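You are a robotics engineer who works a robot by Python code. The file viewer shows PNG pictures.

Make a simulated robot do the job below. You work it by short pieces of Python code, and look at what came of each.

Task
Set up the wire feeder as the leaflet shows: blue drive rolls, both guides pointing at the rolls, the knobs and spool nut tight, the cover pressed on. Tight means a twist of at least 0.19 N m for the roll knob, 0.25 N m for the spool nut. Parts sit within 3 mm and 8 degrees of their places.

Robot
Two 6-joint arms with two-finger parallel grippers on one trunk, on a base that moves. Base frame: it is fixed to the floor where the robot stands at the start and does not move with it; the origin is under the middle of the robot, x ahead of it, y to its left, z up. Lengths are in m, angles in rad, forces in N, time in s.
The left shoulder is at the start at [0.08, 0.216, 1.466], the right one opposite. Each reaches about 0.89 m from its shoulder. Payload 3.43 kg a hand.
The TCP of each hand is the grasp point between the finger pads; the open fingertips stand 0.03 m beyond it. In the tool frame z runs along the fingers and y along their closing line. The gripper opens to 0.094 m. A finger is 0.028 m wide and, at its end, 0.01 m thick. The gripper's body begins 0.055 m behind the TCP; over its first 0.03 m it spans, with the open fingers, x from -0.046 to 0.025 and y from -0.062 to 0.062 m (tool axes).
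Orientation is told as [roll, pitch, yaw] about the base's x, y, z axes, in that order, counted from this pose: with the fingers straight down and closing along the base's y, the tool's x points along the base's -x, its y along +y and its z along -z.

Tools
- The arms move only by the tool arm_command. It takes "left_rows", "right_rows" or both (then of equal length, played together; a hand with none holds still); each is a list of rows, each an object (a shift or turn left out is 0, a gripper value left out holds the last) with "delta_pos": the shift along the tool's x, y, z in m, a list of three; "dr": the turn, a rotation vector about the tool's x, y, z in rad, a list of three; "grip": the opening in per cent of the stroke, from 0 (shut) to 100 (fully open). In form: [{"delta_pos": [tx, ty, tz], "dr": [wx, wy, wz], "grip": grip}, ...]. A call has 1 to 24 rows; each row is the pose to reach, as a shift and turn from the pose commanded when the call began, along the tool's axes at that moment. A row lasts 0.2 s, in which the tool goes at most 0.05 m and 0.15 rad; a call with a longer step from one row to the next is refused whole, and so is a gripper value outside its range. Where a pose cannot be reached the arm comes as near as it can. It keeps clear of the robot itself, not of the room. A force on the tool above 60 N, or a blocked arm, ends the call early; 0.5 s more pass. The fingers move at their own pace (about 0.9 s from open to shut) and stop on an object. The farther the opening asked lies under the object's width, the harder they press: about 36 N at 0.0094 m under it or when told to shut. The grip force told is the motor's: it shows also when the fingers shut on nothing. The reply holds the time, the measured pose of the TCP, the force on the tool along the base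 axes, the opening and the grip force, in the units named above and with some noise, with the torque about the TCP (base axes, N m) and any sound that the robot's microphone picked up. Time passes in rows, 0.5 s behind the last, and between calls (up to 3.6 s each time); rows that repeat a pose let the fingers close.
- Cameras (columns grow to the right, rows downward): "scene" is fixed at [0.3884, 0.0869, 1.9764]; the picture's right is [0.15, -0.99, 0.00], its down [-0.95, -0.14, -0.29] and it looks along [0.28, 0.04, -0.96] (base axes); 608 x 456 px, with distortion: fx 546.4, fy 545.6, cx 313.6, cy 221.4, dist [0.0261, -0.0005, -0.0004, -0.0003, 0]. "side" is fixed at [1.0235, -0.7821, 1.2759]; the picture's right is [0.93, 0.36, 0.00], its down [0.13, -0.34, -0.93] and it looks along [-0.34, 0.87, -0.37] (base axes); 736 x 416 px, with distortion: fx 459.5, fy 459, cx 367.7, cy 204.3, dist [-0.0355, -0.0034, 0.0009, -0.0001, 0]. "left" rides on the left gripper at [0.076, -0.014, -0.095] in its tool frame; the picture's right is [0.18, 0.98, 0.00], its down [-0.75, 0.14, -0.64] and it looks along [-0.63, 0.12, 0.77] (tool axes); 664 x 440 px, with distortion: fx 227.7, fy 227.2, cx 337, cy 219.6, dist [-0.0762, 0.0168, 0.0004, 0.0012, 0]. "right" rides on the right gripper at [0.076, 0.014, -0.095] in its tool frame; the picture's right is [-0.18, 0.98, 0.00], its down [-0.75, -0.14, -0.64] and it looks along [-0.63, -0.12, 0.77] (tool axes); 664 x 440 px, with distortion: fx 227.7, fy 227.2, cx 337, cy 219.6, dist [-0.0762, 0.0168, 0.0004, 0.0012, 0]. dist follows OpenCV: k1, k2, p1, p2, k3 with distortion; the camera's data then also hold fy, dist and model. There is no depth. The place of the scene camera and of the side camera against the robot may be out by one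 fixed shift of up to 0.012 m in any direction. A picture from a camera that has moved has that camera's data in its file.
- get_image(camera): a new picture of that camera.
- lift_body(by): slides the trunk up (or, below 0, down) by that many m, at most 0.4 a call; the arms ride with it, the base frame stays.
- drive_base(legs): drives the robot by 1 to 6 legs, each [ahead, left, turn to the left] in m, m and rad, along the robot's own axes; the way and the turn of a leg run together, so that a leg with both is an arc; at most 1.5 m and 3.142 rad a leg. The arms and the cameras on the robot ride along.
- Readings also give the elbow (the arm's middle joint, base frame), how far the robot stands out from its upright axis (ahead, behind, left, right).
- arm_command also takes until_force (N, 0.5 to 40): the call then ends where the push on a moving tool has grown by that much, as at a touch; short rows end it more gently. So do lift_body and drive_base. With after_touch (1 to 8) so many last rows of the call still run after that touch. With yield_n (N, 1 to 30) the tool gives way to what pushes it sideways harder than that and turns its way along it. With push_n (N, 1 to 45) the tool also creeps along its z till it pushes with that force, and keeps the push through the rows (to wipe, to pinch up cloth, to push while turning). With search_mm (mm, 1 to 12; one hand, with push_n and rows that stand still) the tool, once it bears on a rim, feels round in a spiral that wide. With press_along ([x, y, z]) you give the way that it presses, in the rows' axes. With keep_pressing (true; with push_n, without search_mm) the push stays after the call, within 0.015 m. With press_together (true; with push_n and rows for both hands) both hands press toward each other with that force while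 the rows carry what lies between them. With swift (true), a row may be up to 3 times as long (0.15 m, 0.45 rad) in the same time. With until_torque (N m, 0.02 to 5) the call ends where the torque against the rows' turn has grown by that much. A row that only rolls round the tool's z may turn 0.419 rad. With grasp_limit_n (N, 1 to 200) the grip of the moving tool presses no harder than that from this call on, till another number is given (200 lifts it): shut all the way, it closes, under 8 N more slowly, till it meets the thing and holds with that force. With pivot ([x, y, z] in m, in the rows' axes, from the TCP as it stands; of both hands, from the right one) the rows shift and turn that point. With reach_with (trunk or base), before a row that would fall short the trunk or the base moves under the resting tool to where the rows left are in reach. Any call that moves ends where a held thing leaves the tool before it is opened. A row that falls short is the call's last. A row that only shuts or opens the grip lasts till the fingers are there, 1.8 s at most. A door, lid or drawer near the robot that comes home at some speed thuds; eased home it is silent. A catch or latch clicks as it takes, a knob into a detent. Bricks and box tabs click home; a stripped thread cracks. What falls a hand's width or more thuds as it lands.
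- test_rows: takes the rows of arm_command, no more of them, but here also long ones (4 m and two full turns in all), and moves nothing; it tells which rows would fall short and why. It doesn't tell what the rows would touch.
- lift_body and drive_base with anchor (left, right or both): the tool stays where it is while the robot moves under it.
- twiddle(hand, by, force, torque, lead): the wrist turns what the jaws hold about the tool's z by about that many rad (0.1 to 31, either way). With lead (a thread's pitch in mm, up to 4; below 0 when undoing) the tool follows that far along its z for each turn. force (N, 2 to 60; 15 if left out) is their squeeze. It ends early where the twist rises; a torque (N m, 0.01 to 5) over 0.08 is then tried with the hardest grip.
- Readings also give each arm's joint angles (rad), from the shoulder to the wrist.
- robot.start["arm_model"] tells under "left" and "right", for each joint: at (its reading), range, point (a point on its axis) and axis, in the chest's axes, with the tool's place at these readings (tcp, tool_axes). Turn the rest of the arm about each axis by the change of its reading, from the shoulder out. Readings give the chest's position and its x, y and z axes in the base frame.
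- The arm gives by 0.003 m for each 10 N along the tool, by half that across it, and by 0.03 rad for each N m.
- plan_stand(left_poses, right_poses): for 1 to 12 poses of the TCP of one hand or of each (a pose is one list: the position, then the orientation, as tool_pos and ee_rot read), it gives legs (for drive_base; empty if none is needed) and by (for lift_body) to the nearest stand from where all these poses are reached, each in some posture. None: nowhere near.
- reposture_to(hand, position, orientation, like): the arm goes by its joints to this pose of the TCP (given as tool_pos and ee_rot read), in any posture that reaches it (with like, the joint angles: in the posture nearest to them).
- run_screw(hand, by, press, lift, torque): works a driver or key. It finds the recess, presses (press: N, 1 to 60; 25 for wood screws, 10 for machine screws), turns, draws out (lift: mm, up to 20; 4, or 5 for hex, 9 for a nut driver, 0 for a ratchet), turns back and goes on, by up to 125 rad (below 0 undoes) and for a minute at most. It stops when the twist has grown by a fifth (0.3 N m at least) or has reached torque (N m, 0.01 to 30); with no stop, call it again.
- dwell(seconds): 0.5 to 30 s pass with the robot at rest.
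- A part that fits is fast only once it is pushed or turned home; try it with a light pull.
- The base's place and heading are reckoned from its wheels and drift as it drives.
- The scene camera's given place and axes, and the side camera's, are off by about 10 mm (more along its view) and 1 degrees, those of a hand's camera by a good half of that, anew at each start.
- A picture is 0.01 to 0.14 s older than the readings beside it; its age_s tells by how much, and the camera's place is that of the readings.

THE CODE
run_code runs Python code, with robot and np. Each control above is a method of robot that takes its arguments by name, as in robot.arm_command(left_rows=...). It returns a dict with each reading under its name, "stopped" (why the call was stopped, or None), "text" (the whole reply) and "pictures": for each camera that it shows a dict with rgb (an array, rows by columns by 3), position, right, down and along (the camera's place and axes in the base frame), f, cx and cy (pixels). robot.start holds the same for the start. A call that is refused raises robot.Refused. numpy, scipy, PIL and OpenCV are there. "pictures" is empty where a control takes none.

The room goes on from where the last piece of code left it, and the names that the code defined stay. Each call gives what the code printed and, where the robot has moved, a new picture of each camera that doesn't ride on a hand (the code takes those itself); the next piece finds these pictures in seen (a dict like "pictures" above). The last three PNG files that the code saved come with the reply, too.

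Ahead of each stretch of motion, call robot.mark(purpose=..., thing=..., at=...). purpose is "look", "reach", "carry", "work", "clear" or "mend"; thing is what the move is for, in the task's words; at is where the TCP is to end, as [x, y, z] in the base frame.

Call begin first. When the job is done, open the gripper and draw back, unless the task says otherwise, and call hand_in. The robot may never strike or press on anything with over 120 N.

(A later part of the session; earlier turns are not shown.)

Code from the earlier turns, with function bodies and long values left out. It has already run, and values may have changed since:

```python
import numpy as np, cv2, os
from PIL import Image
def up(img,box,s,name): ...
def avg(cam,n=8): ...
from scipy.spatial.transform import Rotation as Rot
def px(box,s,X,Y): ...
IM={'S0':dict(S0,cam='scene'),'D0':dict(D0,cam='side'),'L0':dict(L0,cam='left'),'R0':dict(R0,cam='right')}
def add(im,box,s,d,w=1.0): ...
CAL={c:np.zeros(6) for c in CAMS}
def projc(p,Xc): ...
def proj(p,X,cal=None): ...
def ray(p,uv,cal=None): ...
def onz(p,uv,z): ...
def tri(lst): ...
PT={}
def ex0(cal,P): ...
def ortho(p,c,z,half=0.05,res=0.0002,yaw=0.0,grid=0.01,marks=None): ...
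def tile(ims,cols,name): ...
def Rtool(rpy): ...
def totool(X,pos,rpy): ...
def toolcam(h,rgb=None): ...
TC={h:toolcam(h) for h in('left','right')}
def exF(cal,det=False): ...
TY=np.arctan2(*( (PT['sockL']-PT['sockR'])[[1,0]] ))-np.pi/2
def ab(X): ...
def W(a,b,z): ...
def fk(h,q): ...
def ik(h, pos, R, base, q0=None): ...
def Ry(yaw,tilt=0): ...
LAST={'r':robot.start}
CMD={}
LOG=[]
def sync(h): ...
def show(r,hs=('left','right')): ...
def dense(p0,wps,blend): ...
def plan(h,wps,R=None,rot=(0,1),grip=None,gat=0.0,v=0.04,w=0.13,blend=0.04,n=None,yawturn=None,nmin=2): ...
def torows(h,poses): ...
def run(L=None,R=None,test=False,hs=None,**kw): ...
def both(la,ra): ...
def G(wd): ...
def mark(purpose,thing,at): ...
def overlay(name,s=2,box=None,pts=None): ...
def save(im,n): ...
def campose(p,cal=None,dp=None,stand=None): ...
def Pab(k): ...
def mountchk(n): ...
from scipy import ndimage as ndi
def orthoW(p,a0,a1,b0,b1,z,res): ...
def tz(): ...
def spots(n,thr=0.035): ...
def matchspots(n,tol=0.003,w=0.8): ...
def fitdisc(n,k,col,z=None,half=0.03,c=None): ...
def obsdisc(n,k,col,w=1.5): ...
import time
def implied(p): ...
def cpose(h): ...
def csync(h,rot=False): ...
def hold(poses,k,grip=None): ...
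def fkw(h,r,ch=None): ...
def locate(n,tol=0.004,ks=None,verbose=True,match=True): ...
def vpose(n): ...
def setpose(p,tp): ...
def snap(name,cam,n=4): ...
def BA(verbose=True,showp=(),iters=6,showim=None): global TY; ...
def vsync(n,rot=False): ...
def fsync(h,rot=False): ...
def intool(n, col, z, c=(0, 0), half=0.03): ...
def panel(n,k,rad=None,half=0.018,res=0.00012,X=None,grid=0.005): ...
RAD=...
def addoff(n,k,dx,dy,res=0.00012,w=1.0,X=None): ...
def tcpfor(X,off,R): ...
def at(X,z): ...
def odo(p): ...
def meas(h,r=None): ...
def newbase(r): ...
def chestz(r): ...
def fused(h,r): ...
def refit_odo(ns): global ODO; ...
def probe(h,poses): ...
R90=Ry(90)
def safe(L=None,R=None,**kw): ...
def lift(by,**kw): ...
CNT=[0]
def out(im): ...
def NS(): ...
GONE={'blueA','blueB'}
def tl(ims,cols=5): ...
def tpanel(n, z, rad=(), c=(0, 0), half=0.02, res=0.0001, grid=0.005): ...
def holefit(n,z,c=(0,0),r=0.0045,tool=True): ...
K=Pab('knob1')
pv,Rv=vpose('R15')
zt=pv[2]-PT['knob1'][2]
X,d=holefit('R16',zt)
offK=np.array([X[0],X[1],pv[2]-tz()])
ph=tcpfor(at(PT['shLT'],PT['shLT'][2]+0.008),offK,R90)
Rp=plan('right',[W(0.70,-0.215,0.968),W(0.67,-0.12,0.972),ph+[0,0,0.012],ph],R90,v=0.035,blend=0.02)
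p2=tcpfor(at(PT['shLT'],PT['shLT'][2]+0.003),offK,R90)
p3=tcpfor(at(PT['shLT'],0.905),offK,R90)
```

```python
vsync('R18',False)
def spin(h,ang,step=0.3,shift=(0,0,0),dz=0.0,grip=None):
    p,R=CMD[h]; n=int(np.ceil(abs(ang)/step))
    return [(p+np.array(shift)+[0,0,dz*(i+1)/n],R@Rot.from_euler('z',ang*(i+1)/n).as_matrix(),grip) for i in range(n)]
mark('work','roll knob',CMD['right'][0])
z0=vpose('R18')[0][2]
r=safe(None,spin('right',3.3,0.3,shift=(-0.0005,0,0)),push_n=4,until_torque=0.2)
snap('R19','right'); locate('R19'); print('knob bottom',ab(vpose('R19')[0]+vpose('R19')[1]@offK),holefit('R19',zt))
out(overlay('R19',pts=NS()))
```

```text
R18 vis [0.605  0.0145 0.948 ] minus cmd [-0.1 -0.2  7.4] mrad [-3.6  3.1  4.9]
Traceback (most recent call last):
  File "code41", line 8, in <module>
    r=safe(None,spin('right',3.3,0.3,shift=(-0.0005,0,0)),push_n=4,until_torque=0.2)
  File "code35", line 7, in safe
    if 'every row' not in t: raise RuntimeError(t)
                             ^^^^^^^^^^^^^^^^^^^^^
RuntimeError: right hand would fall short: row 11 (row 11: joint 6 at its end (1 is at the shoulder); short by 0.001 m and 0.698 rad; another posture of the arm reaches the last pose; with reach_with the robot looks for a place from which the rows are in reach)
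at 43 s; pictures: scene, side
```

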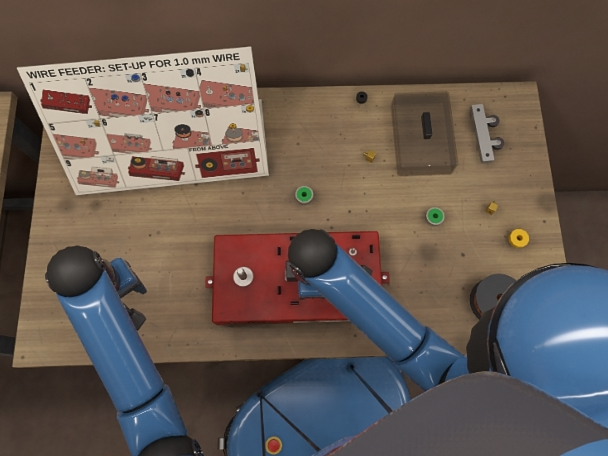

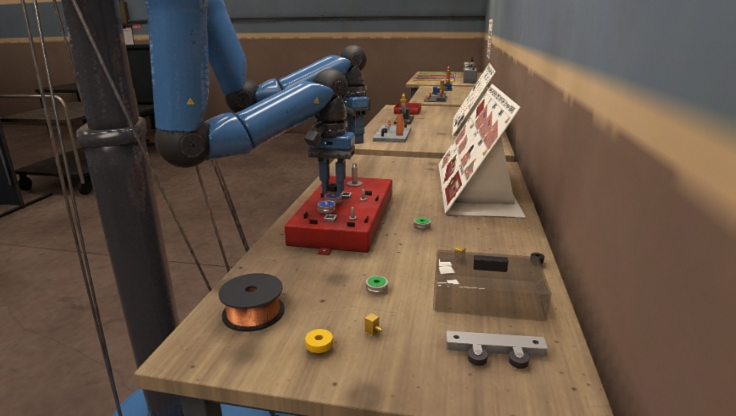

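```python
def torows(h,poses):
    p0,R0_=CMD[h]; rows=[]; prev=np.zeros(3)
    for p,R,g in poses:
        rv=Rot.from_matrix(R0_.T@R).as_rotvec(); a=np.linalg.norm(rv)
        if a>1e-6:
            c=[rv*(1+2*np.pi*k/a) for k in(-1,0,1)]; rv=min(c,key=lambda x:np.linalg.norm(x-prev))
        prev=rv
        row={'delta_pos':[float(x) for x in R0_.T@(p-p0)],'dr':[float(x) for x in rv]}
        if g is not None: row['grip']=float(g)
        rows.append(row)
    return rows
r=safe(None,spin('right',3.3,0.3,shift=(-0.0005,0,0)),push_n=4,until_torque=0.2)
snap('R19','right'); locate('R19'); print('knob bottom',ab(vpose('R19')[0]+vpose('R19')[1]@offK),holefit('R19',zt))
out(overlay('R19',pts=NS()))
```

```text
t 45.2 stopped: None chest z 1.4464
  right ab [0.6038 0.0131 0.9472] rpy [ -0.1  -0.2 -99. ] err [-0.6 -1.4 -0.8] [-0.23  0.06 -0.02] F [-4.0, -5.7, 4.2] T [0.02, -0.04, 0.02] w 0.025 37.0 q [-0.319, -0.232, 0.0, 2.129, 0.0, -1.899, 2.571]
  > right joints allow a turn about the tool's z of: [0.349, -5.585]
R19 matched 30 [-1.4 -2.1  0. ]
R19 dp [ 0.7  2.6  0.4  0.4 -0.6  0.9] rms 0.57
knob bottom [0.60596847 0.01601949 0.91168255] (array([-0.00082498, -0.00081591,  0.01626383]), np.float64(0.007746468856412463))
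at 45 s; pictures: scene, side, p005.png
```

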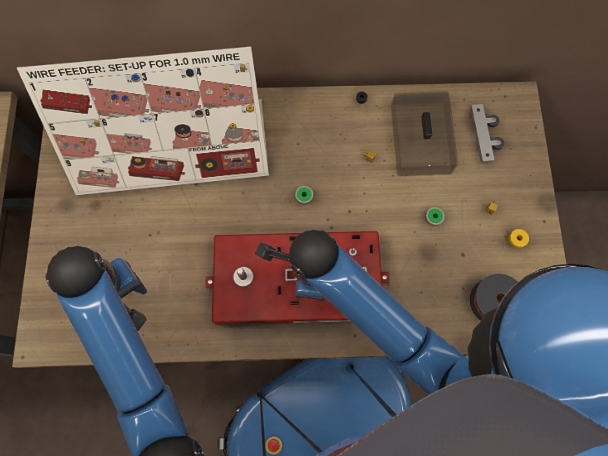

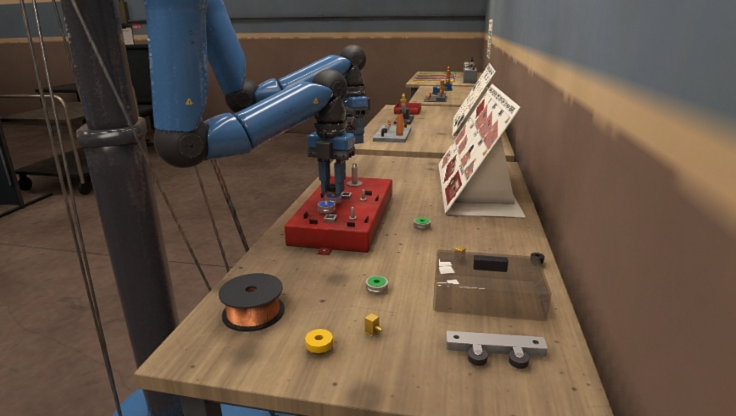

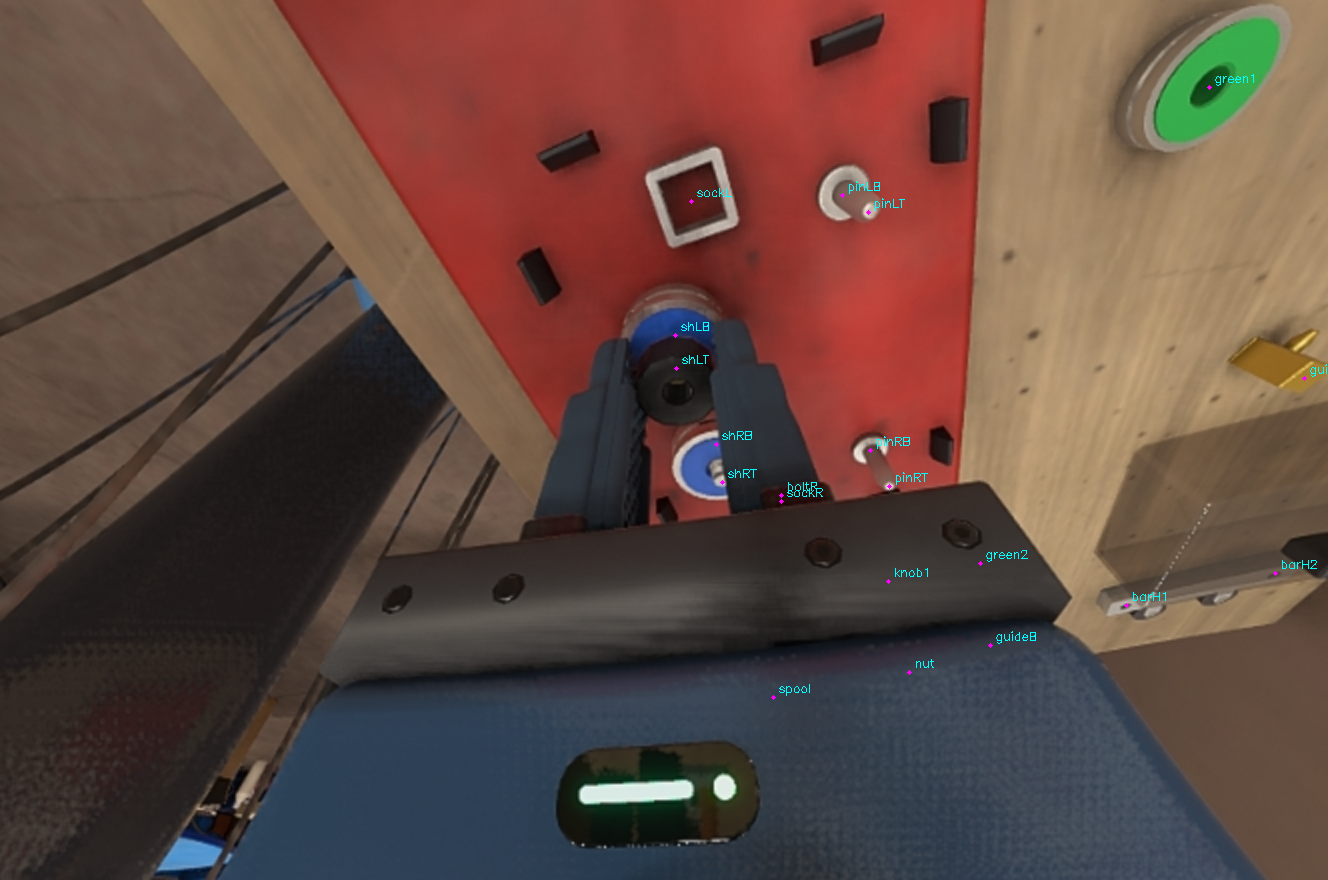

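```python
tl([panel('R19',k,RAD.get(k)) for k in('sockL','pinLB','pinLT','pinRB','pinRT')]+[panel('R17',k,RAD.get(k)) for k in('pinLB','pinLT','pinRB','pinRT')]+[tpanel('R19',zt,[0.0125,0.0045],half=0.018,res=0.00012)])
```

```text
at 45 s; pictures: p006.png
```

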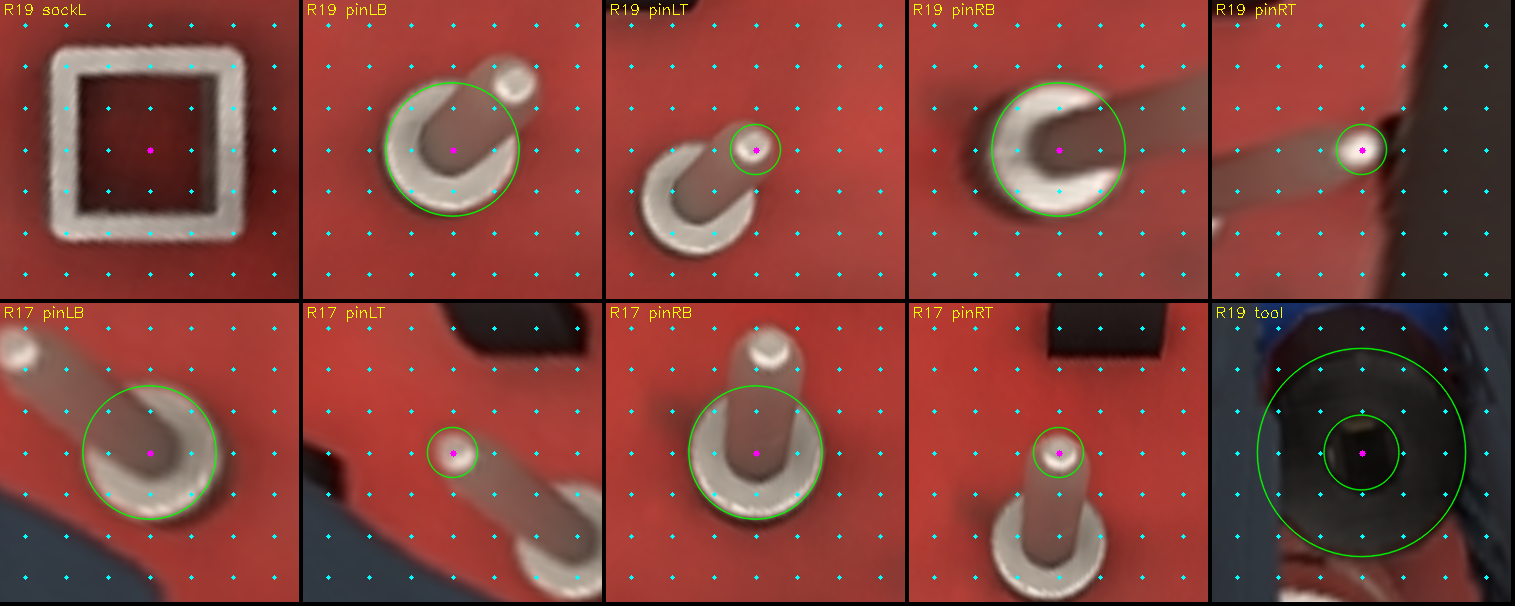

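```python
for k,(dx,dy) in dict(sockL=(-3,-6),pinLB=(-1.5,-4),pinLT=(-4,-4),pinRB=(-1,-1.5),pinRT=(-3,-2)).items(): addoff('R19',k,dx,dy,w=1.5)
for k,(dx,dy) in dict(pinLB=(0.5,-2),pinLT=(1,-2),pinRB=(0,-1.5),pinRT=(0,-2),shRT=(0,-1)).items(): addoff('R17',k,dx,dy,w=1.5)
for n in('R12','R13','R14'): addoff(n,'knob1',1,0,w=1.5)
BA(showp=('shLT','shRT','sockL','sockR','pinLT','pinRT'),showim=('R10','R11','R12','R13','R14','R15','R17','R18','R19'))
exF(CAL,True)
for n in('R18','R19'): print(n,ab(vpose(n)[0]).round(4),ab(IM[n]['tool'][0]).round(4),ab(fused('right',LOG[-2 if n=='R18' else -1])[0]).round(4))
```

```text
R10 38 {} med 0.06 0.2 0.0 -0.5 0.1 0.3 0.3
R11 22 {} med 0.09 0.2 -0.0 -0.1 -0.2 -0.3 -0.1
R12 61 {} med 0.12 0.4 0.1 0.0 0.4 -0.4 0.8
R13 58 {} med 0.13 -0.1 -0.1 -0.2 0.2 -0.3 -0.5
R14 43 {} med 0.16 0.8 0.2 0.4 0.2 -1.2 0.3
R15 41 {} med 0.15 -0.0 -0.2 0.1 0.1 0.4 -0.8
R17 31 {} med 0.11 0.3 -0.1 -0.2 -0.7 -0.2 -1.4
R18 24 {} med 0.09 0.2 -0.2 -0.0 -0.8 0.2 -0.2
R19 35 {} med 0.21 0.2 1.3 0.2 1.3 -1.0 2.4
left [ 2.2 -4.4  2.3] [-0.73 -0.35 -0.42]
right [-3.5  3.4 -0.7] [0.56 0.92 0.19]
stand {0: array([-0.00252433,  0.00488554, -0.01590224])} feeder yaw-TY -0.05 table z 0.8375
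pinLT [0.6701 0.0427 0.9141]
pinRT [ 0.67   -0.0693  0.9141]
shLT [0.605  0.0146 0.9151]
shRT [ 0.605  -0.0412  0.9151]
sockL [0.6252 0.0568 0.8952]
sockR [ 0.625  -0.0832  0.8953]
right 1 0.047 [-0.29  0.4 ]
right -1 0.047 [-0.06  0.26]
right 1 -0.047 [0.46 0.1 ]
right -1 -0.047 [0.42 0.13]
left 1 0.047 [-0.31 -0.03]
left -1 0.047 [-0.25 -0.34]
left 1 -0.047 [-0.15  0.27]
left -1 -0.047 [0.47 0.24]
R18 [0.6047 0.0144 0.9479] [0.6045 0.0147 0.948 ] [0.6045 0.0147 0.948 ]
R19 [0.6055 0.015  0.9471] [0.6049 0.0137 0.947 ] [0.6049 0.0137 0.947 ]
at 45 s; pictures: none, as the robot has not moved
```

```python
p,R=CMD['right']
mark('work','roll knob',p)
rows=[(p+[-0.0006,-0.0008,0],R,G(0.034))]*2
CMD_=CMD['right']; back=[(p+[-0.0006,-0.0008,0],R@Rot.from_euler('z',-3.3*(i+1)/9).as_matrix(),None) for i in range(9)]
r=safe(None,rows+back)
snap('R20','right'); locate('R20'); pv,Rv=vpose('R20'); print(ab(pv),holefit('R20',zt))
tl([tpanel('R20',zt,[0.0125,0.0045]),overlay('R20',3,(220,120,460,280),{})])
```

```text
t 47.8 stopped: None chest z 1.4471
  right ab [0.6056 0.0138 0.9459] rpy [ 0.1 -0.2 90.3] err [ 1.8 -0.  -2.1] [0.15 0.14 0.21] F [0.1, 0.2, -0.3] T [0.01, -0.02, -0.01] w 0.034 0.1 q [-0.318, -0.232, 0.0, 2.126, 0.003, -1.895, -0.733]
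  > right joints allow a turn about the tool's z of: [3.665, -2.269]
R20 matched 23 [0.8 0.1 0. ]
R20 dp [ 0.3  0.4 -0.4 -0.3  0.9  0.6] rms 0.13
[0.60559212 0.01470439 0.94580655] (array([-0.00080536,  0.00058091,  0.01626383]), np.float64(0.009282247572233166))
at 48 s; pictures: scene, side, p007.png
```

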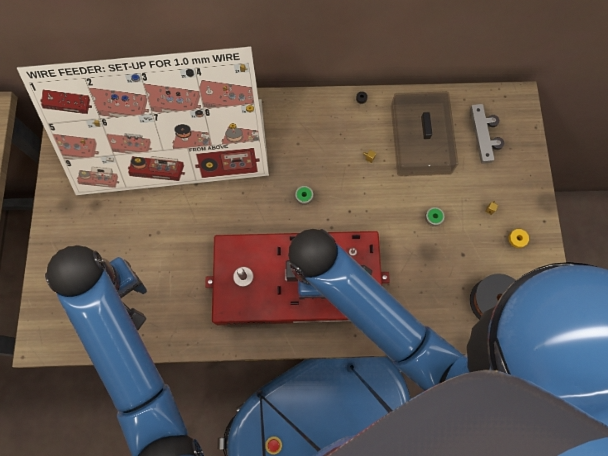

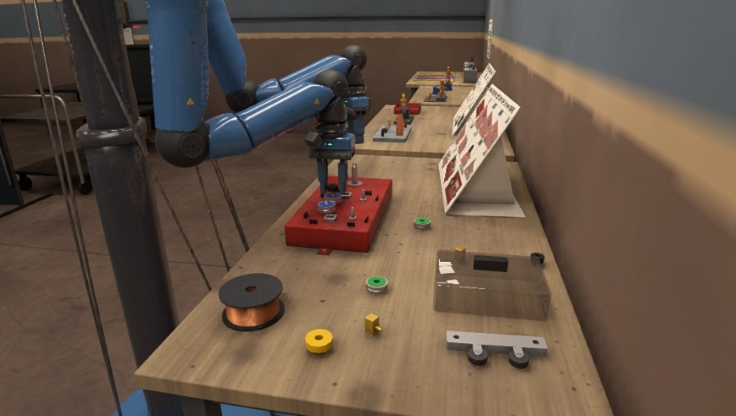

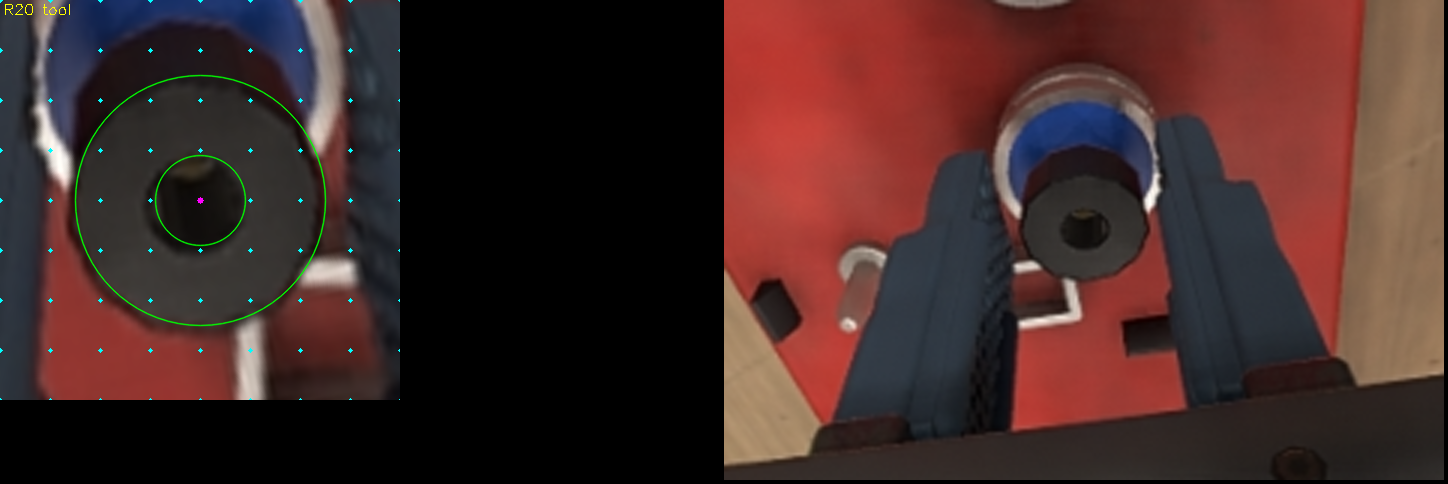

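```python
mark('work','roll knob',CMD['right'][0]-[0,0,0.005])
r=robot.twiddle(hand='right',by=31,force=15,torque=0.26,lead=1.25)
print(r['text']); LAST['r']=r; fsync('right',True); show(r,['right'])
snap('R21','right'); locate('R21'); pv,Rv=vpose('R21'); print(ab(pv),holefit('R21',zt))
tl([tpanel('R21',zt,[0.0125,0.0045]),overlay('R21',3,(220,120,460,280),{})])
```

```text
time: 107.5
left_tool_pos: [0.5164, 0.4469, 0.981]
left_ee_rot: [-0.001, -0.002, 0.769]
left_contact_force: [0.3, 0.1, -0.2]
left_mean force: [-0.08, 0.09, 0.02]
left_ft_torque: [-0.01, 0.0, -0.02]
left_width: 0.0499
left_finger_force: 0.1
left_joint angles: [-0.087, 0.164, 0.0, 1.81, -0.002, -1.974, 0.178]
left_elbow: [0.2623, 0.2734, 1.0967]
right_tool_pos: [0.5955, 0.1063, 0.9421]
right_ee_rot: [0.008, -0.009, -1.597]
right_contact_force: [0.1, -0.3, -0.1]
right_mean force: [0.05, -0.38, 0.48]
right_ft_torque: [0.02, 0.01, 0.0]
right_width: 0.0387
right_finger_force: 0.1
right_joint angles: [-0.33, -0.236, 0.0, 2.117, -0.012, -1.885, 2.604]
right_elbow: [0.4253, -0.1568, 1.0885]
trunk travel left (down, up): [-0.778, 0.062]
robot x, y, heading: [0.2539, 0.0037, 0.677]
stands out: [0.529, 0.374, 0.372, 0.339]
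chest position: [0.2563, 0.0038, 1.4471]
chest axes: [[0.7786, 0.6275, -0.0002], [-0.6275, 0.7786, 0.0], [0.0001, 0.0001, 1.0]]
fingers rolled: 19.024
strokes: 7
t 107.5 stopped: None chest z 1.4471
  right ab [0.6043 0.0124 0.9421] rpy [   0.5   -0.5 -100.4] err [ 0.1 -1.  -0.3] [0.01 0.   0.16] F [0.1, -0.3, -0.1] T [0.02, 0.01, 0.0] w 0.0387 0.1 q [-0.33, -0.236, 0.0, 2.117, -0.012, -1.885, 2.604]
  > fingers rolled: 19.024
  > strokes: 7
R21 matched 32 [ 0.  -2.5  0. ]
R21 dp [ 0.9  2.8 -0.1  0.6  0.2 -1.8] rms 0.37
[0.60545546 0.01612054 0.94225927] (array([-0.00220289, -0.00090547,  0.01626383]), np.float64(0.00836333751501314))
at 108 s; pictures: scene, side, p008.png
```

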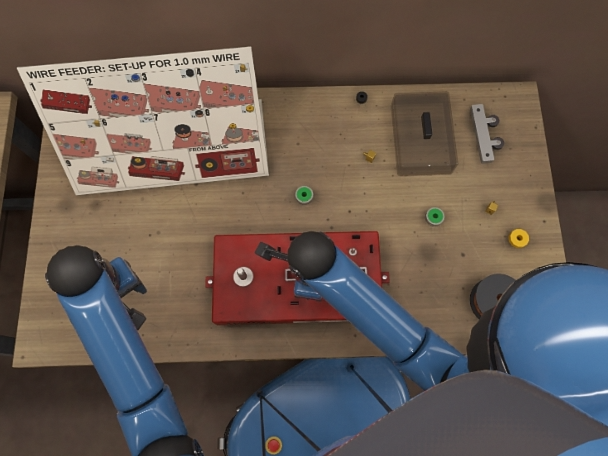

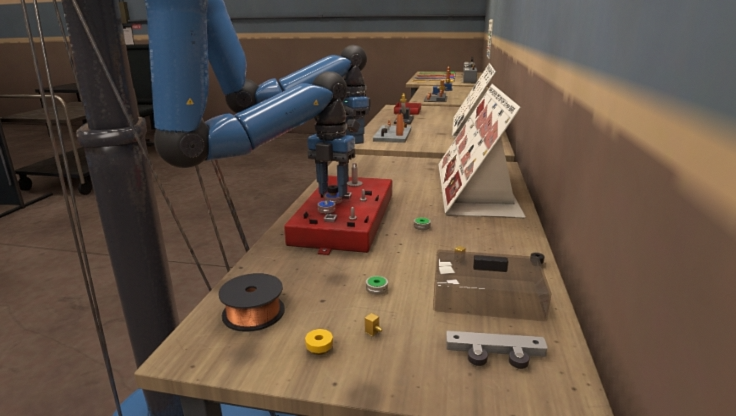

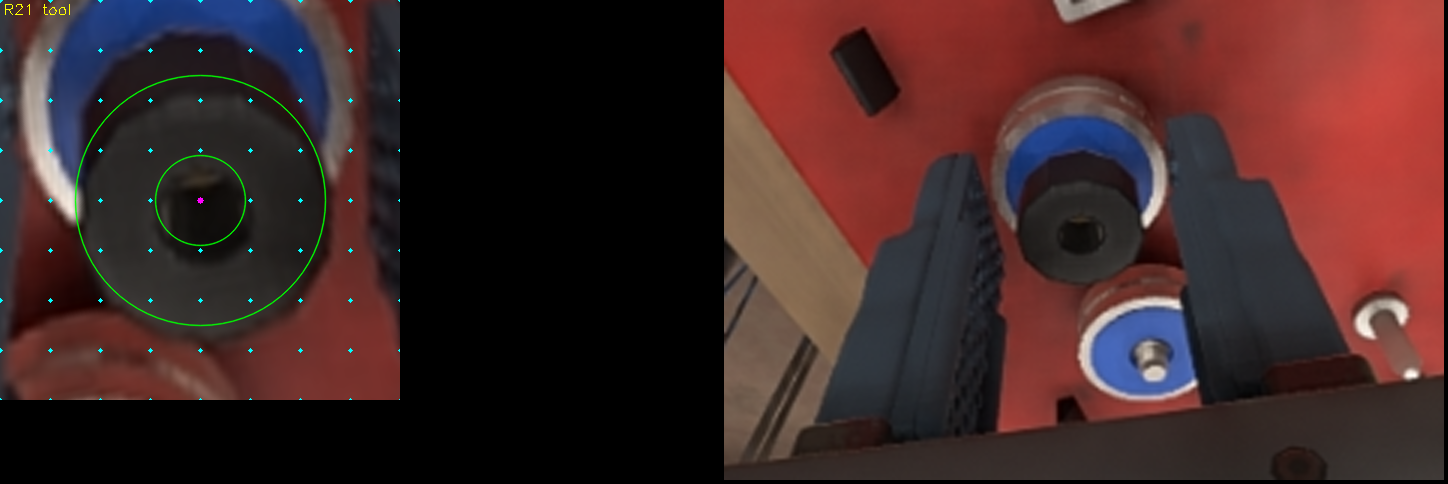

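```python
def knobtop(n,k):
    best=None
    for z in np.arange(0.922,0.936,0.0005):
        X,d=holefit(n,z,PT[k][:2],tool=False); e=np.linalg.norm(X[:2]-PT[k][:2])
        if best is None or e<best[0]: best=(e,z,d)
    return best
print([knobtop(n,'shLT') for n in('R18','R20','R21')])
r=robot.twiddle(hand='right',by=20,force=15,torque=0.26,lead=1.25)
print(r['text']); LAST['r']=r; fsync('right',True); show(r,['right'])
snap('R22','right'); locate('R22'); pv,Rv=vpose('R22'); print(ab(pv),knobtop('R22','shLT'))
tl([tpanel('R22',zt,[0.0125,0.0045]),overlay('R22',3,(220,120,460,280),{})])
```

```text
[(np.float64(0.00037311640273143327), np.float64(0.931499999999999), np.float64(0.009045878754508435)), (np.float64(0.00019818585584243878), np.float64(0.930999999999999), np.float64(0.009166648447213249)), (np.float64(0.0005084049983827011), np.float64(0.9269999999999995), np.float64(0.008314669216526746))]
time: 154.7
left_tool_pos: [0.5164, 0.4469, 0.9809]
left_ee_rot: [-0.001, -0.002, 0.769]
left_contact_force: [0.0, 0.4, 0.1]
left_mean force: [-0.01, 0.11, -0.1]
left_ft_torque: [0.03, 0.02, 0.03]
left_width: 0.0499
left_finger_force: 0.0
left_joint angles: [-0.087, 0.164, 0.0, 1.81, -0.002, -1.974, 0.178]
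left_elbow: [0.2623, 0.2734, 1.0967]
right_tool_pos: [0.5965, 0.1075, 0.9408]
right_ee_rot: [0.004, -0.011, -0.955]
right_contact_force: [-0.6, 0.0, 0.3]
right_mean force: [0.38, -0.12, 0.25]
right_ft_torque: [-0.03, 0.0, -0.01]
right_width: 0.0393
right_finger_force: 0.1
right_joint angles: [-0.323, -0.241, 0.0, 2.117, -0.012, -1.876, 1.955]
right_elbow: [0.4269, -0.1561, 1.0862]
trunk travel left (down, up): [-0.778, 0.062]
robot x, y, heading: [0.2539, 0.0037, 0.677]
stands out: [0.529, 0.374, 0.372, 0.339]
chest position: [0.2563, 0.0038, 1.4471]
chest axes: [[0.7786, 0.6275, -0.0002], [-0.6275, 0.7786, 0.0], [0.0001, 0.0001, 1.0]]
fingers rolled: 8.727
strokes: 5
stopped: the twist at the wrist rose to the torque asked for
t 154.7 stopped: the twist at the wrist rose to the torque asked for chest z 1.4471
  right ab [0.6055 0.0134 0.9408] rpy [  0.2  -0.6 -63.6] err [ 0.2  1.1 -0.3] [-0.02  0.01  0.16] F [-0.6, 0.0, 0.3] T [-0.03, 0.0, -0.01] w 0.0393 0.1 q [-0.323, -0.241, 0.0, 2.117, -0.012, -1.876, 1.955]
  > fingers rolled: 8.727
  > strokes: 5
  > stopped: the twist at the wrist rose to the torque asked for
R22 matched 27 [ 0.4 -1.7  0. ]
R22 dp [ 0.4  1.5 -0.2  0.   0.6  0.2] rms 0.13
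[0.60588502 0.01375839 0.94084371] (np.float64(0.00015761632434640527), np.float64(0.9269999999999995), np.float64(0.008732371747365597))
at 155 s; pictures: scene, side, p009.png
```

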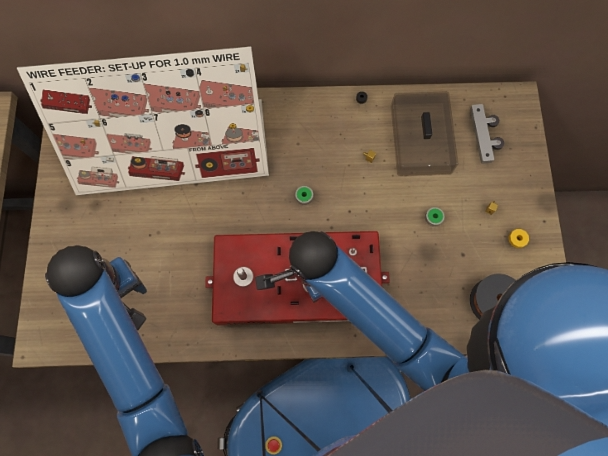

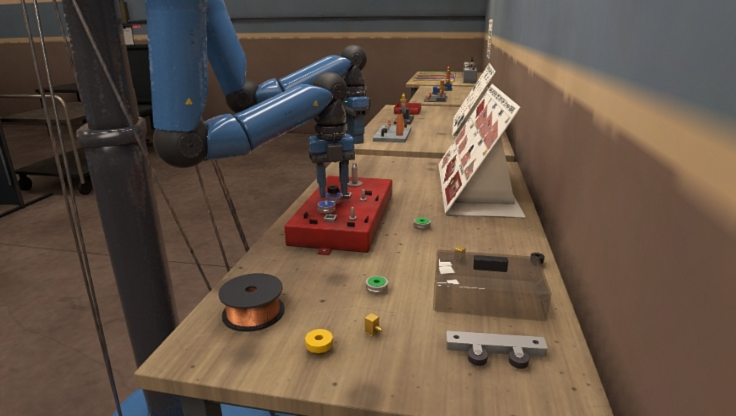

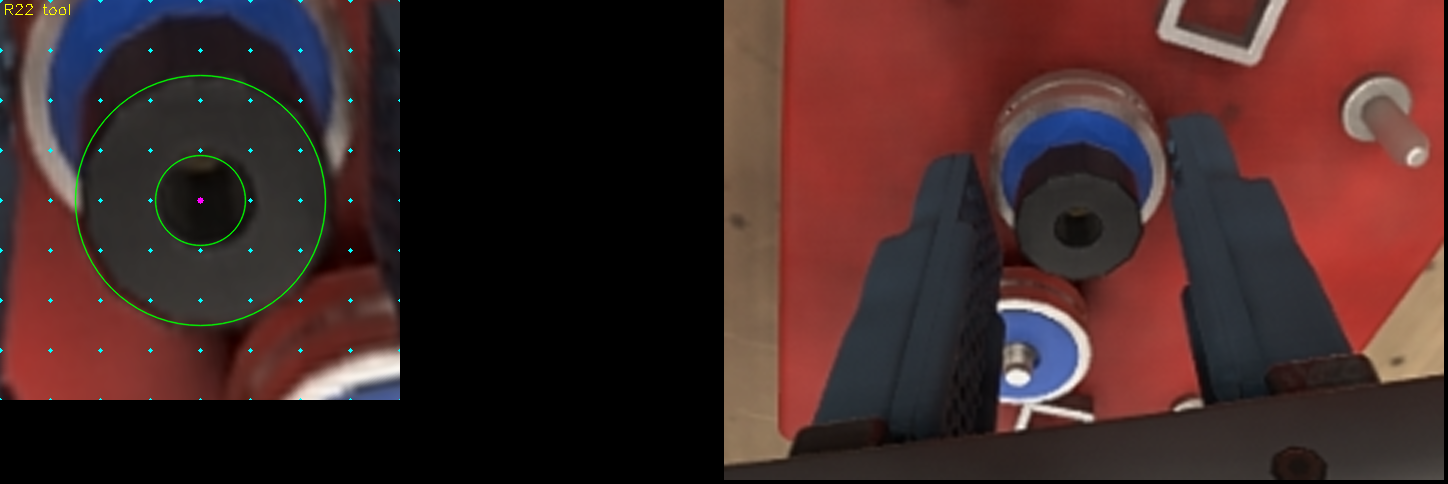

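```python
GONE.add('knob1')
vsync('R22',True)
def Rl(yaw,lean): return Rot.from_euler('z',TY+np.radians(yaw)).as_matrix()@Rot.from_euler('y',-np.radians(lean)).as_matrix()@np.diag([-1.,1,-1])
print(Rl(0,15)[:,2], Rl(0,15)[:,0])
for n in('R5','R8','R12','R13'): pass
tl([panel(n,'knob2',[0.0125,0.0045],0.02) for n in('R1','R5','R8','R12','S0')])
K2=PT['knob2']; p0,R0_=CMD['right']
for lean in(12,15,18,20):
    R=Rl(0,lean); g=tcpfor(at(K2,tz()+0.008),[0,0,0.03],R)
    seq=[(p0+[0,0,0.035],R0_),(W(0.8,-0.06,0.98),Rl(-20,lean/2)),(g+[0,0,0.04],R),(g,R)]
    print(lean,probe('right',seq))
    seq+=[(g+[0,0,0.08],R)]
    cone=[]
    for yaw in(40,80,120,120,90,60,30,0,-30,-50):
        Rr=Rl(yaw,lean); cone.append((tcpfor(at(PT['shRT'],0.9124+0.008+(0.015 if len(cone)<3 else 0)),[0,0,0.03],Rr),Rr))
    print('   cone',probe('right',seq[:2]+cone))
```

```text
R22 vis [0.6059 0.0138 0.9408] minus cmd [ 0.6  1.4 -0.3] mrad [0.  0.6 0.2]
[ 0.25570331  0.04003891 -0.96592583] [-0.95429775 -0.14942724 -0.25881905]
12 ok
   cone ok
15 ok
   cone ok
18 ok
   cone ok
20 ok
   cone ok
at 155 s; pictures: scene, side, p010.png
```

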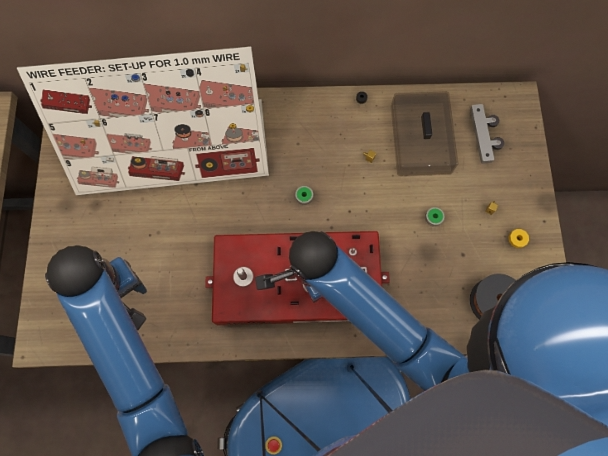

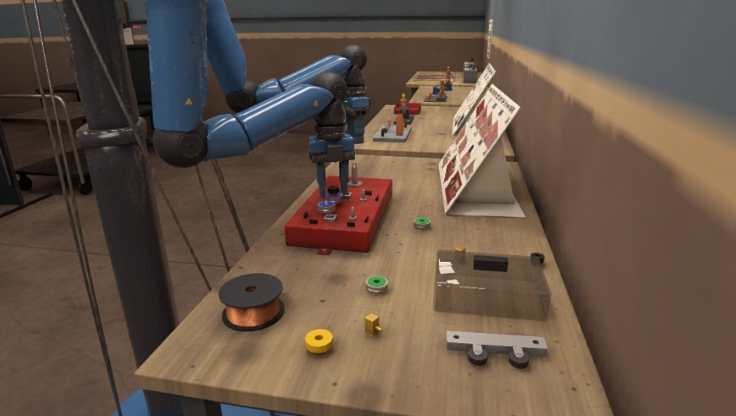

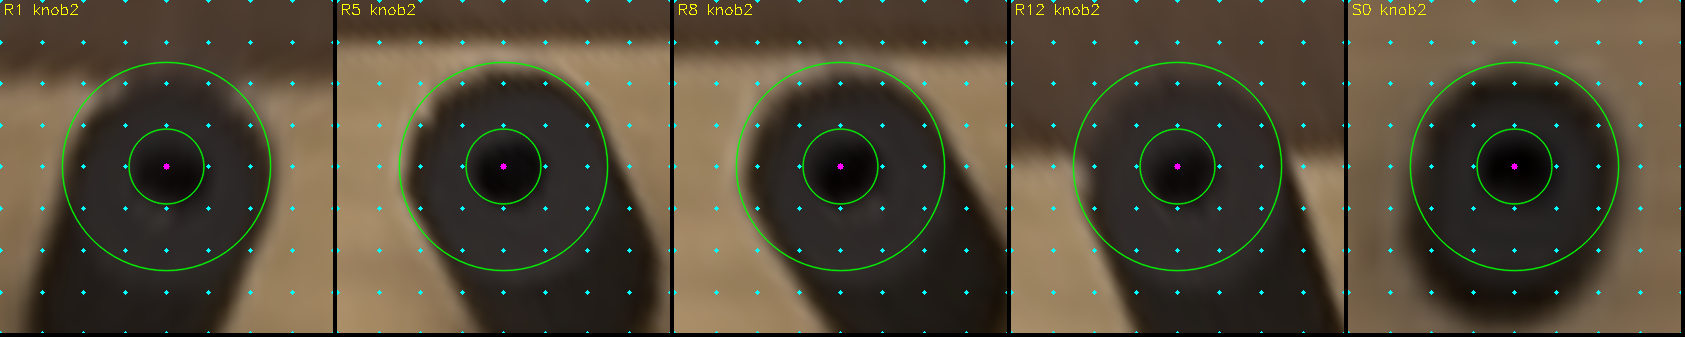

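```python
RK=Rl(0,15); g=tcpfor(at(K2,tz()+0.008),[0,0,0.03],RK)
mark('reach','roll knob',g)
r=safe(None,plan('right',[p0+[0,0,0.04],W(0.80,-0.06,0.975),g+W(-0.02,0,0.07),g+[0,0,0.03]],RK,rot=(0.1,0.8),grip=G(0.044),blend=0.03))
snap('R23','right'); locate('R23'); vsync('R23',True)
print(ab(holefit('R23',K2[2],K2[:2],tool=False)[0]),ab(K2))
out(overlay('R23',pts=NS())); tl([panel('R23','knob2',[0.0125,0.0045],0.02),panel('R23','guideA',[],0.02)])
```

```text
t 158.2 stopped: None chest z 1.4471
  right ab [ 1.0379 -0.1136  0.9051] rpy [ -0.1 -15.    0.3] err [ 1.3 -3.5  0.6] [-0.11 -0.03  0.17] F [-0.8, 0.1, -0.1] T [0.02, -0.02, 0.03] w 0.0443 0.0 q [0.396, 0.654, 0.0, 0.785, -0.035, -1.18, 0.133]
  > right joints allow a turn about the tool's z of: [2.793, -3.142]
R23 matched 20 [ 1.5 -0.1  0. ]
R23 dp [-0.9  0.2 -0.8 -0.2  0.5 -0.5] rms 0.68
R23 vis [ 1.0361 -0.1134  0.9043] minus cmd [-0.5 -3.3 -0.2] mrad [-1.1  0.7  0.6]
[ 1.04367698 -0.11081502  0.85697785] [ 1.04440493 -0.11011813  0.85697785]
at 158 s; pictures: scene, side, p011.png, p012.png
```

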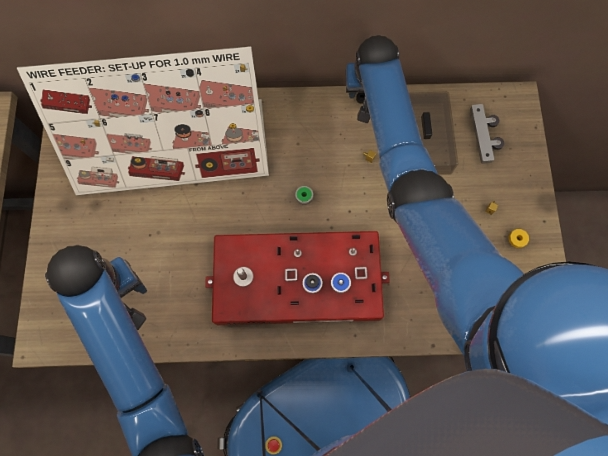

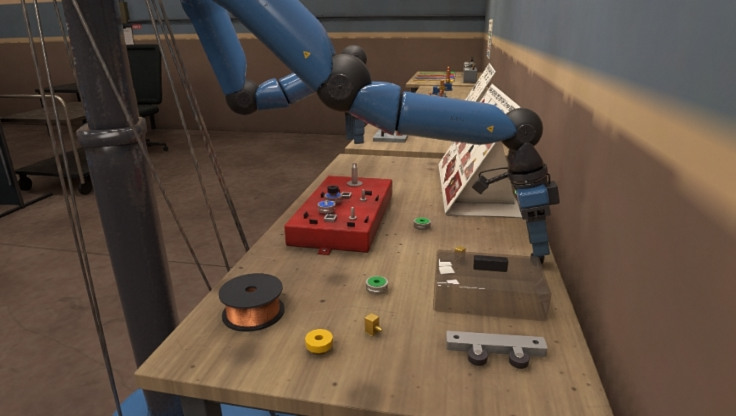

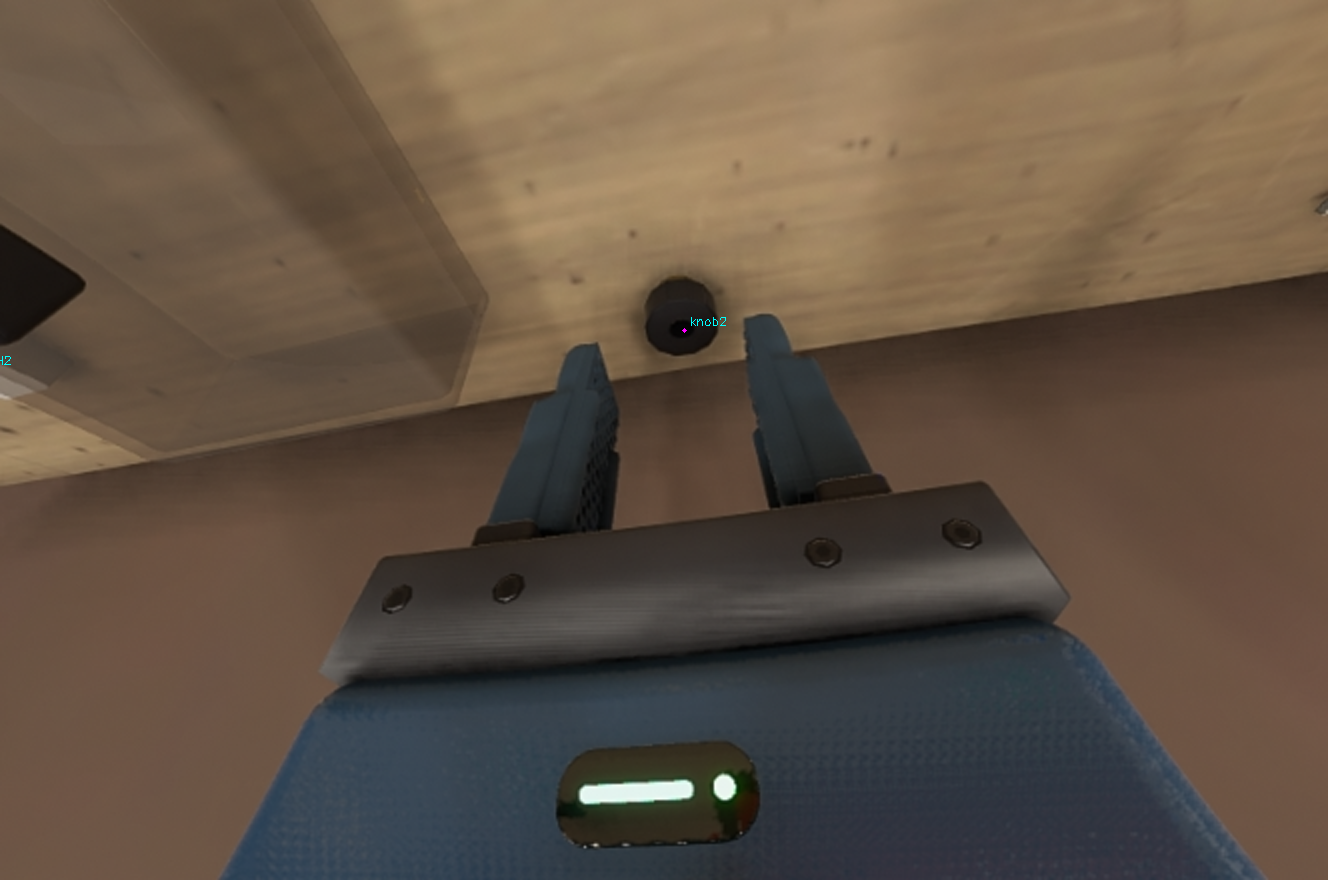

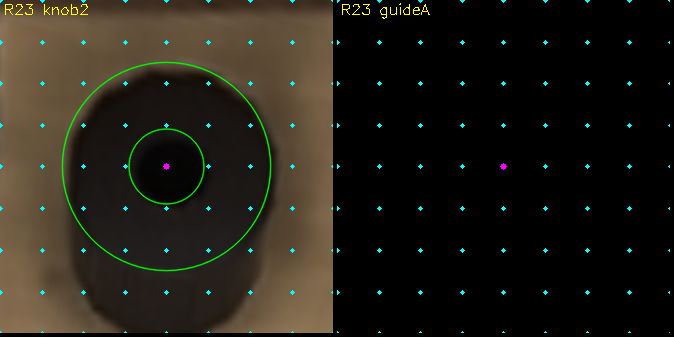

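```python
K2=W(1.0436,-0.1108,PT['knob2'][2]); addoff('R23','knob2',6,7,w=1.5)
g=tcpfor(at(K2,tz()+0.0075),[0,0,0.03],RK)
mark('reach','roll knob',g)
r=safe(None,hold(plan('right',[g+[0,0,0.018],g],RK,v=0.012,blend=0.01),1,0))
snap('R24','right'); locate('R24'); pv,Rv=vpose('R24'); X,d=holefit('R24',K2[2],K2[:2],tool=False); print(ab(pv),ab(X),d)
tl([panel('R24','knob2',[0.0125,0.0045],0.02,X=X),overlay('R24',3,(220,120,460,280),{})])
```

```text
t 160.3 stopped: None chest z 1.4471
  right ab [ 1.0363 -0.1089  0.874 ] rpy [ -0.1 -15.    0.2] err [ 0.5  1.9 -0. ] [-0.11 -0.03  0.05] F [-0.2, -0.6, 0.3] T [0.0, 0.01, 0.02] w 0.0243 35.6 q [0.387, 0.702, 0.0, 0.597, -0.04, -1.04, 0.15]
  > right joints allow a turn about the tool's z of: [2.793, -3.142]
R24 matched 21 [ 1.3 -0.3 -0. ]
R24 dp [-1.1  0.2 -0.3 -0.3  0.6 -0.3] rms 1.18
[ 1.03395178 -0.10852842  0.874453  ] [ 1.04322837 -0.10945309  0.85697785] 0.00837797785879073
at 160 s; pictures: scene, side, p013.png
```

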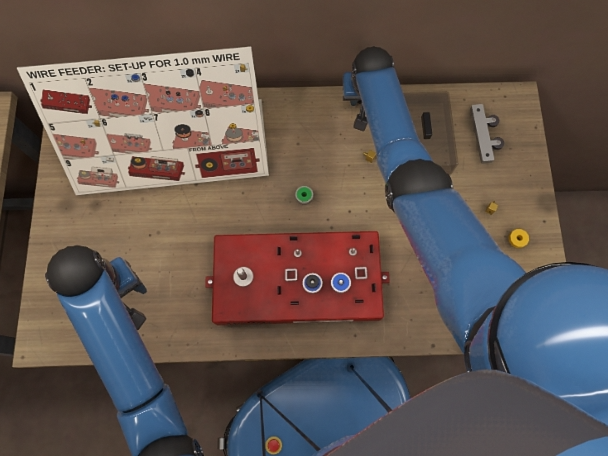

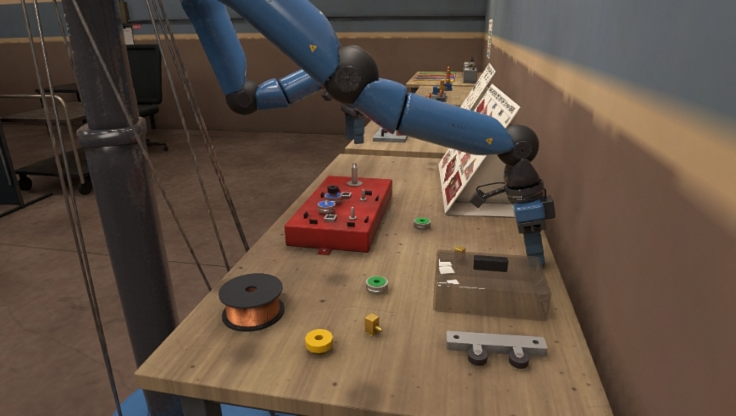

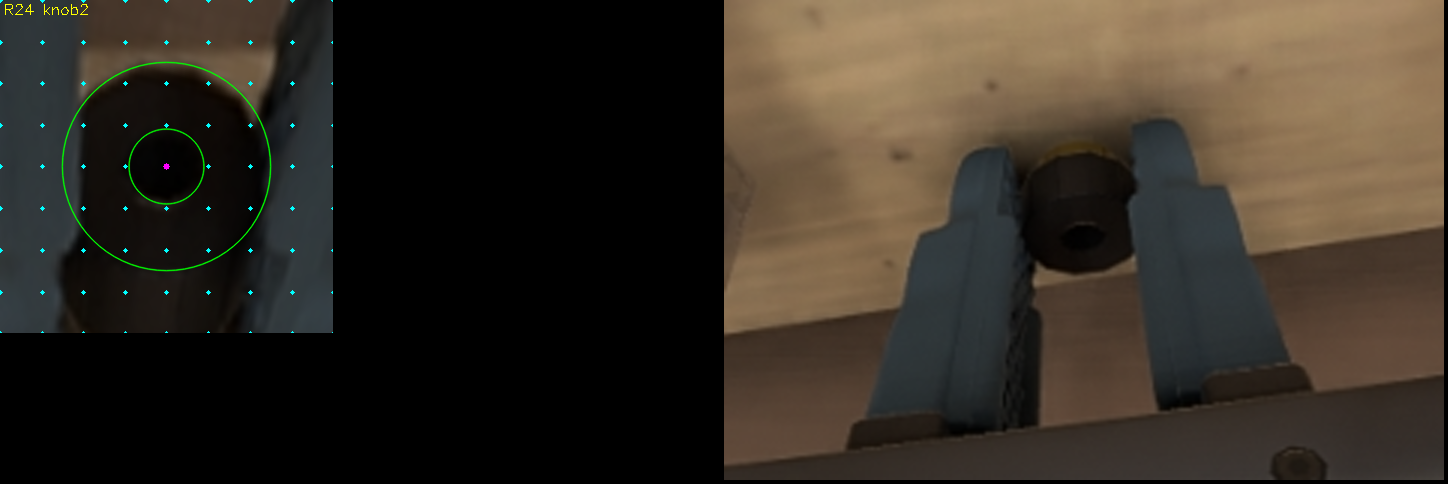

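```python
GONE.add('knob2')
topK=Rv.T@(X-pv); axK=Rv.T@np.array([0,0,1.]); botK=topK-axK*(PT['knob1'][2]-tz()); print(topK,axK,botK)
def upright(yaw):   # hand orientation that keeps the held thing as it stood, turned about the vertical
    return Rot.from_euler('z',np.radians(yaw)).as_matrix()@RvK
RvK=Rv.copy(); vsync('R24',True)
R1_=upright(110); ph=tcpfor(at(PT['shRT'],PT['shRT'][2]+0.009),botK,R1_); p0=CMD['right'][0]
mark('carry','roll knob',ph)
r=safe(None,plan('right',[p0+W(-0.005,0,0.05),W(0.86,-0.09,0.985),ph+W(0.02,0,0.022),ph],R1_,rot=(0.15,0.9),blend=0.03))
snap('R25','right'); locate('R25'); pv,Rv=vpose('R25'); Xp=pv+Rv@topK; X,d=holefit('R25',Xp[2],Xp[:2],tool=False); print('pred',ab(Xp),'seen',ab(X),d,'axis',Rv@axK)
out(overlay('R25',pts=NS())); tl([panel('R25','knob2',[0.0125,0.0045],X=Xp)]+[panel('R25',k,RAD.get(k)) for k in('sockR','pinRB','pinRT')]+[panel('R25','shRB',[0.0195,0.0165],0.025,0.00017,X=at(PT['shRB'],0.9068))])
```

```text
[-0.00444922 -0.00090855  0.01927874] [-2.58260738e-01 -5.53487955e-04 -9.66075093e-01] [ 0.00056441 -0.0008978   0.03803323]
R24 vis [ 1.034  -0.1085  0.8745] minus cmd [-1.9  2.3  0.4] mrad [-0.6  0.5 -0.7]
t 164.8 stopped: None chest z 1.4471
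  right ab [ 0.6099 -0.0512  0.9599] rpy [  0.  -15.2 110. ] err [ 2.6 -1.  -1.1] [ 0.17  0.13 -0.04] F [0.3, -0.8, -0.5] T [0.01, 0.02, 0.02] w 0.0243 35.9 q [0.131, -0.377, 0.0, 2.258, 0.276, -1.857, -1.445]
  > right joints allow a turn about the tool's z of: [4.363, -1.571]
R25 matched 17 [-0.6  1.   0. ]
R25 dp [ 0.5 -0.4  0.  -1.3 -0.6 -0.8] rms 0.32
pred [ 0.60739042 -0.04258501  0.94246831] seen [ 0.60681438 -0.04316299  0.94246831] 0.00882862060742361 axis [ 6.12810217e-04 -2.16721563e-03  9.99997464e-01]
at 165 s; pictures: scene, side, p014.png, p015.png
```

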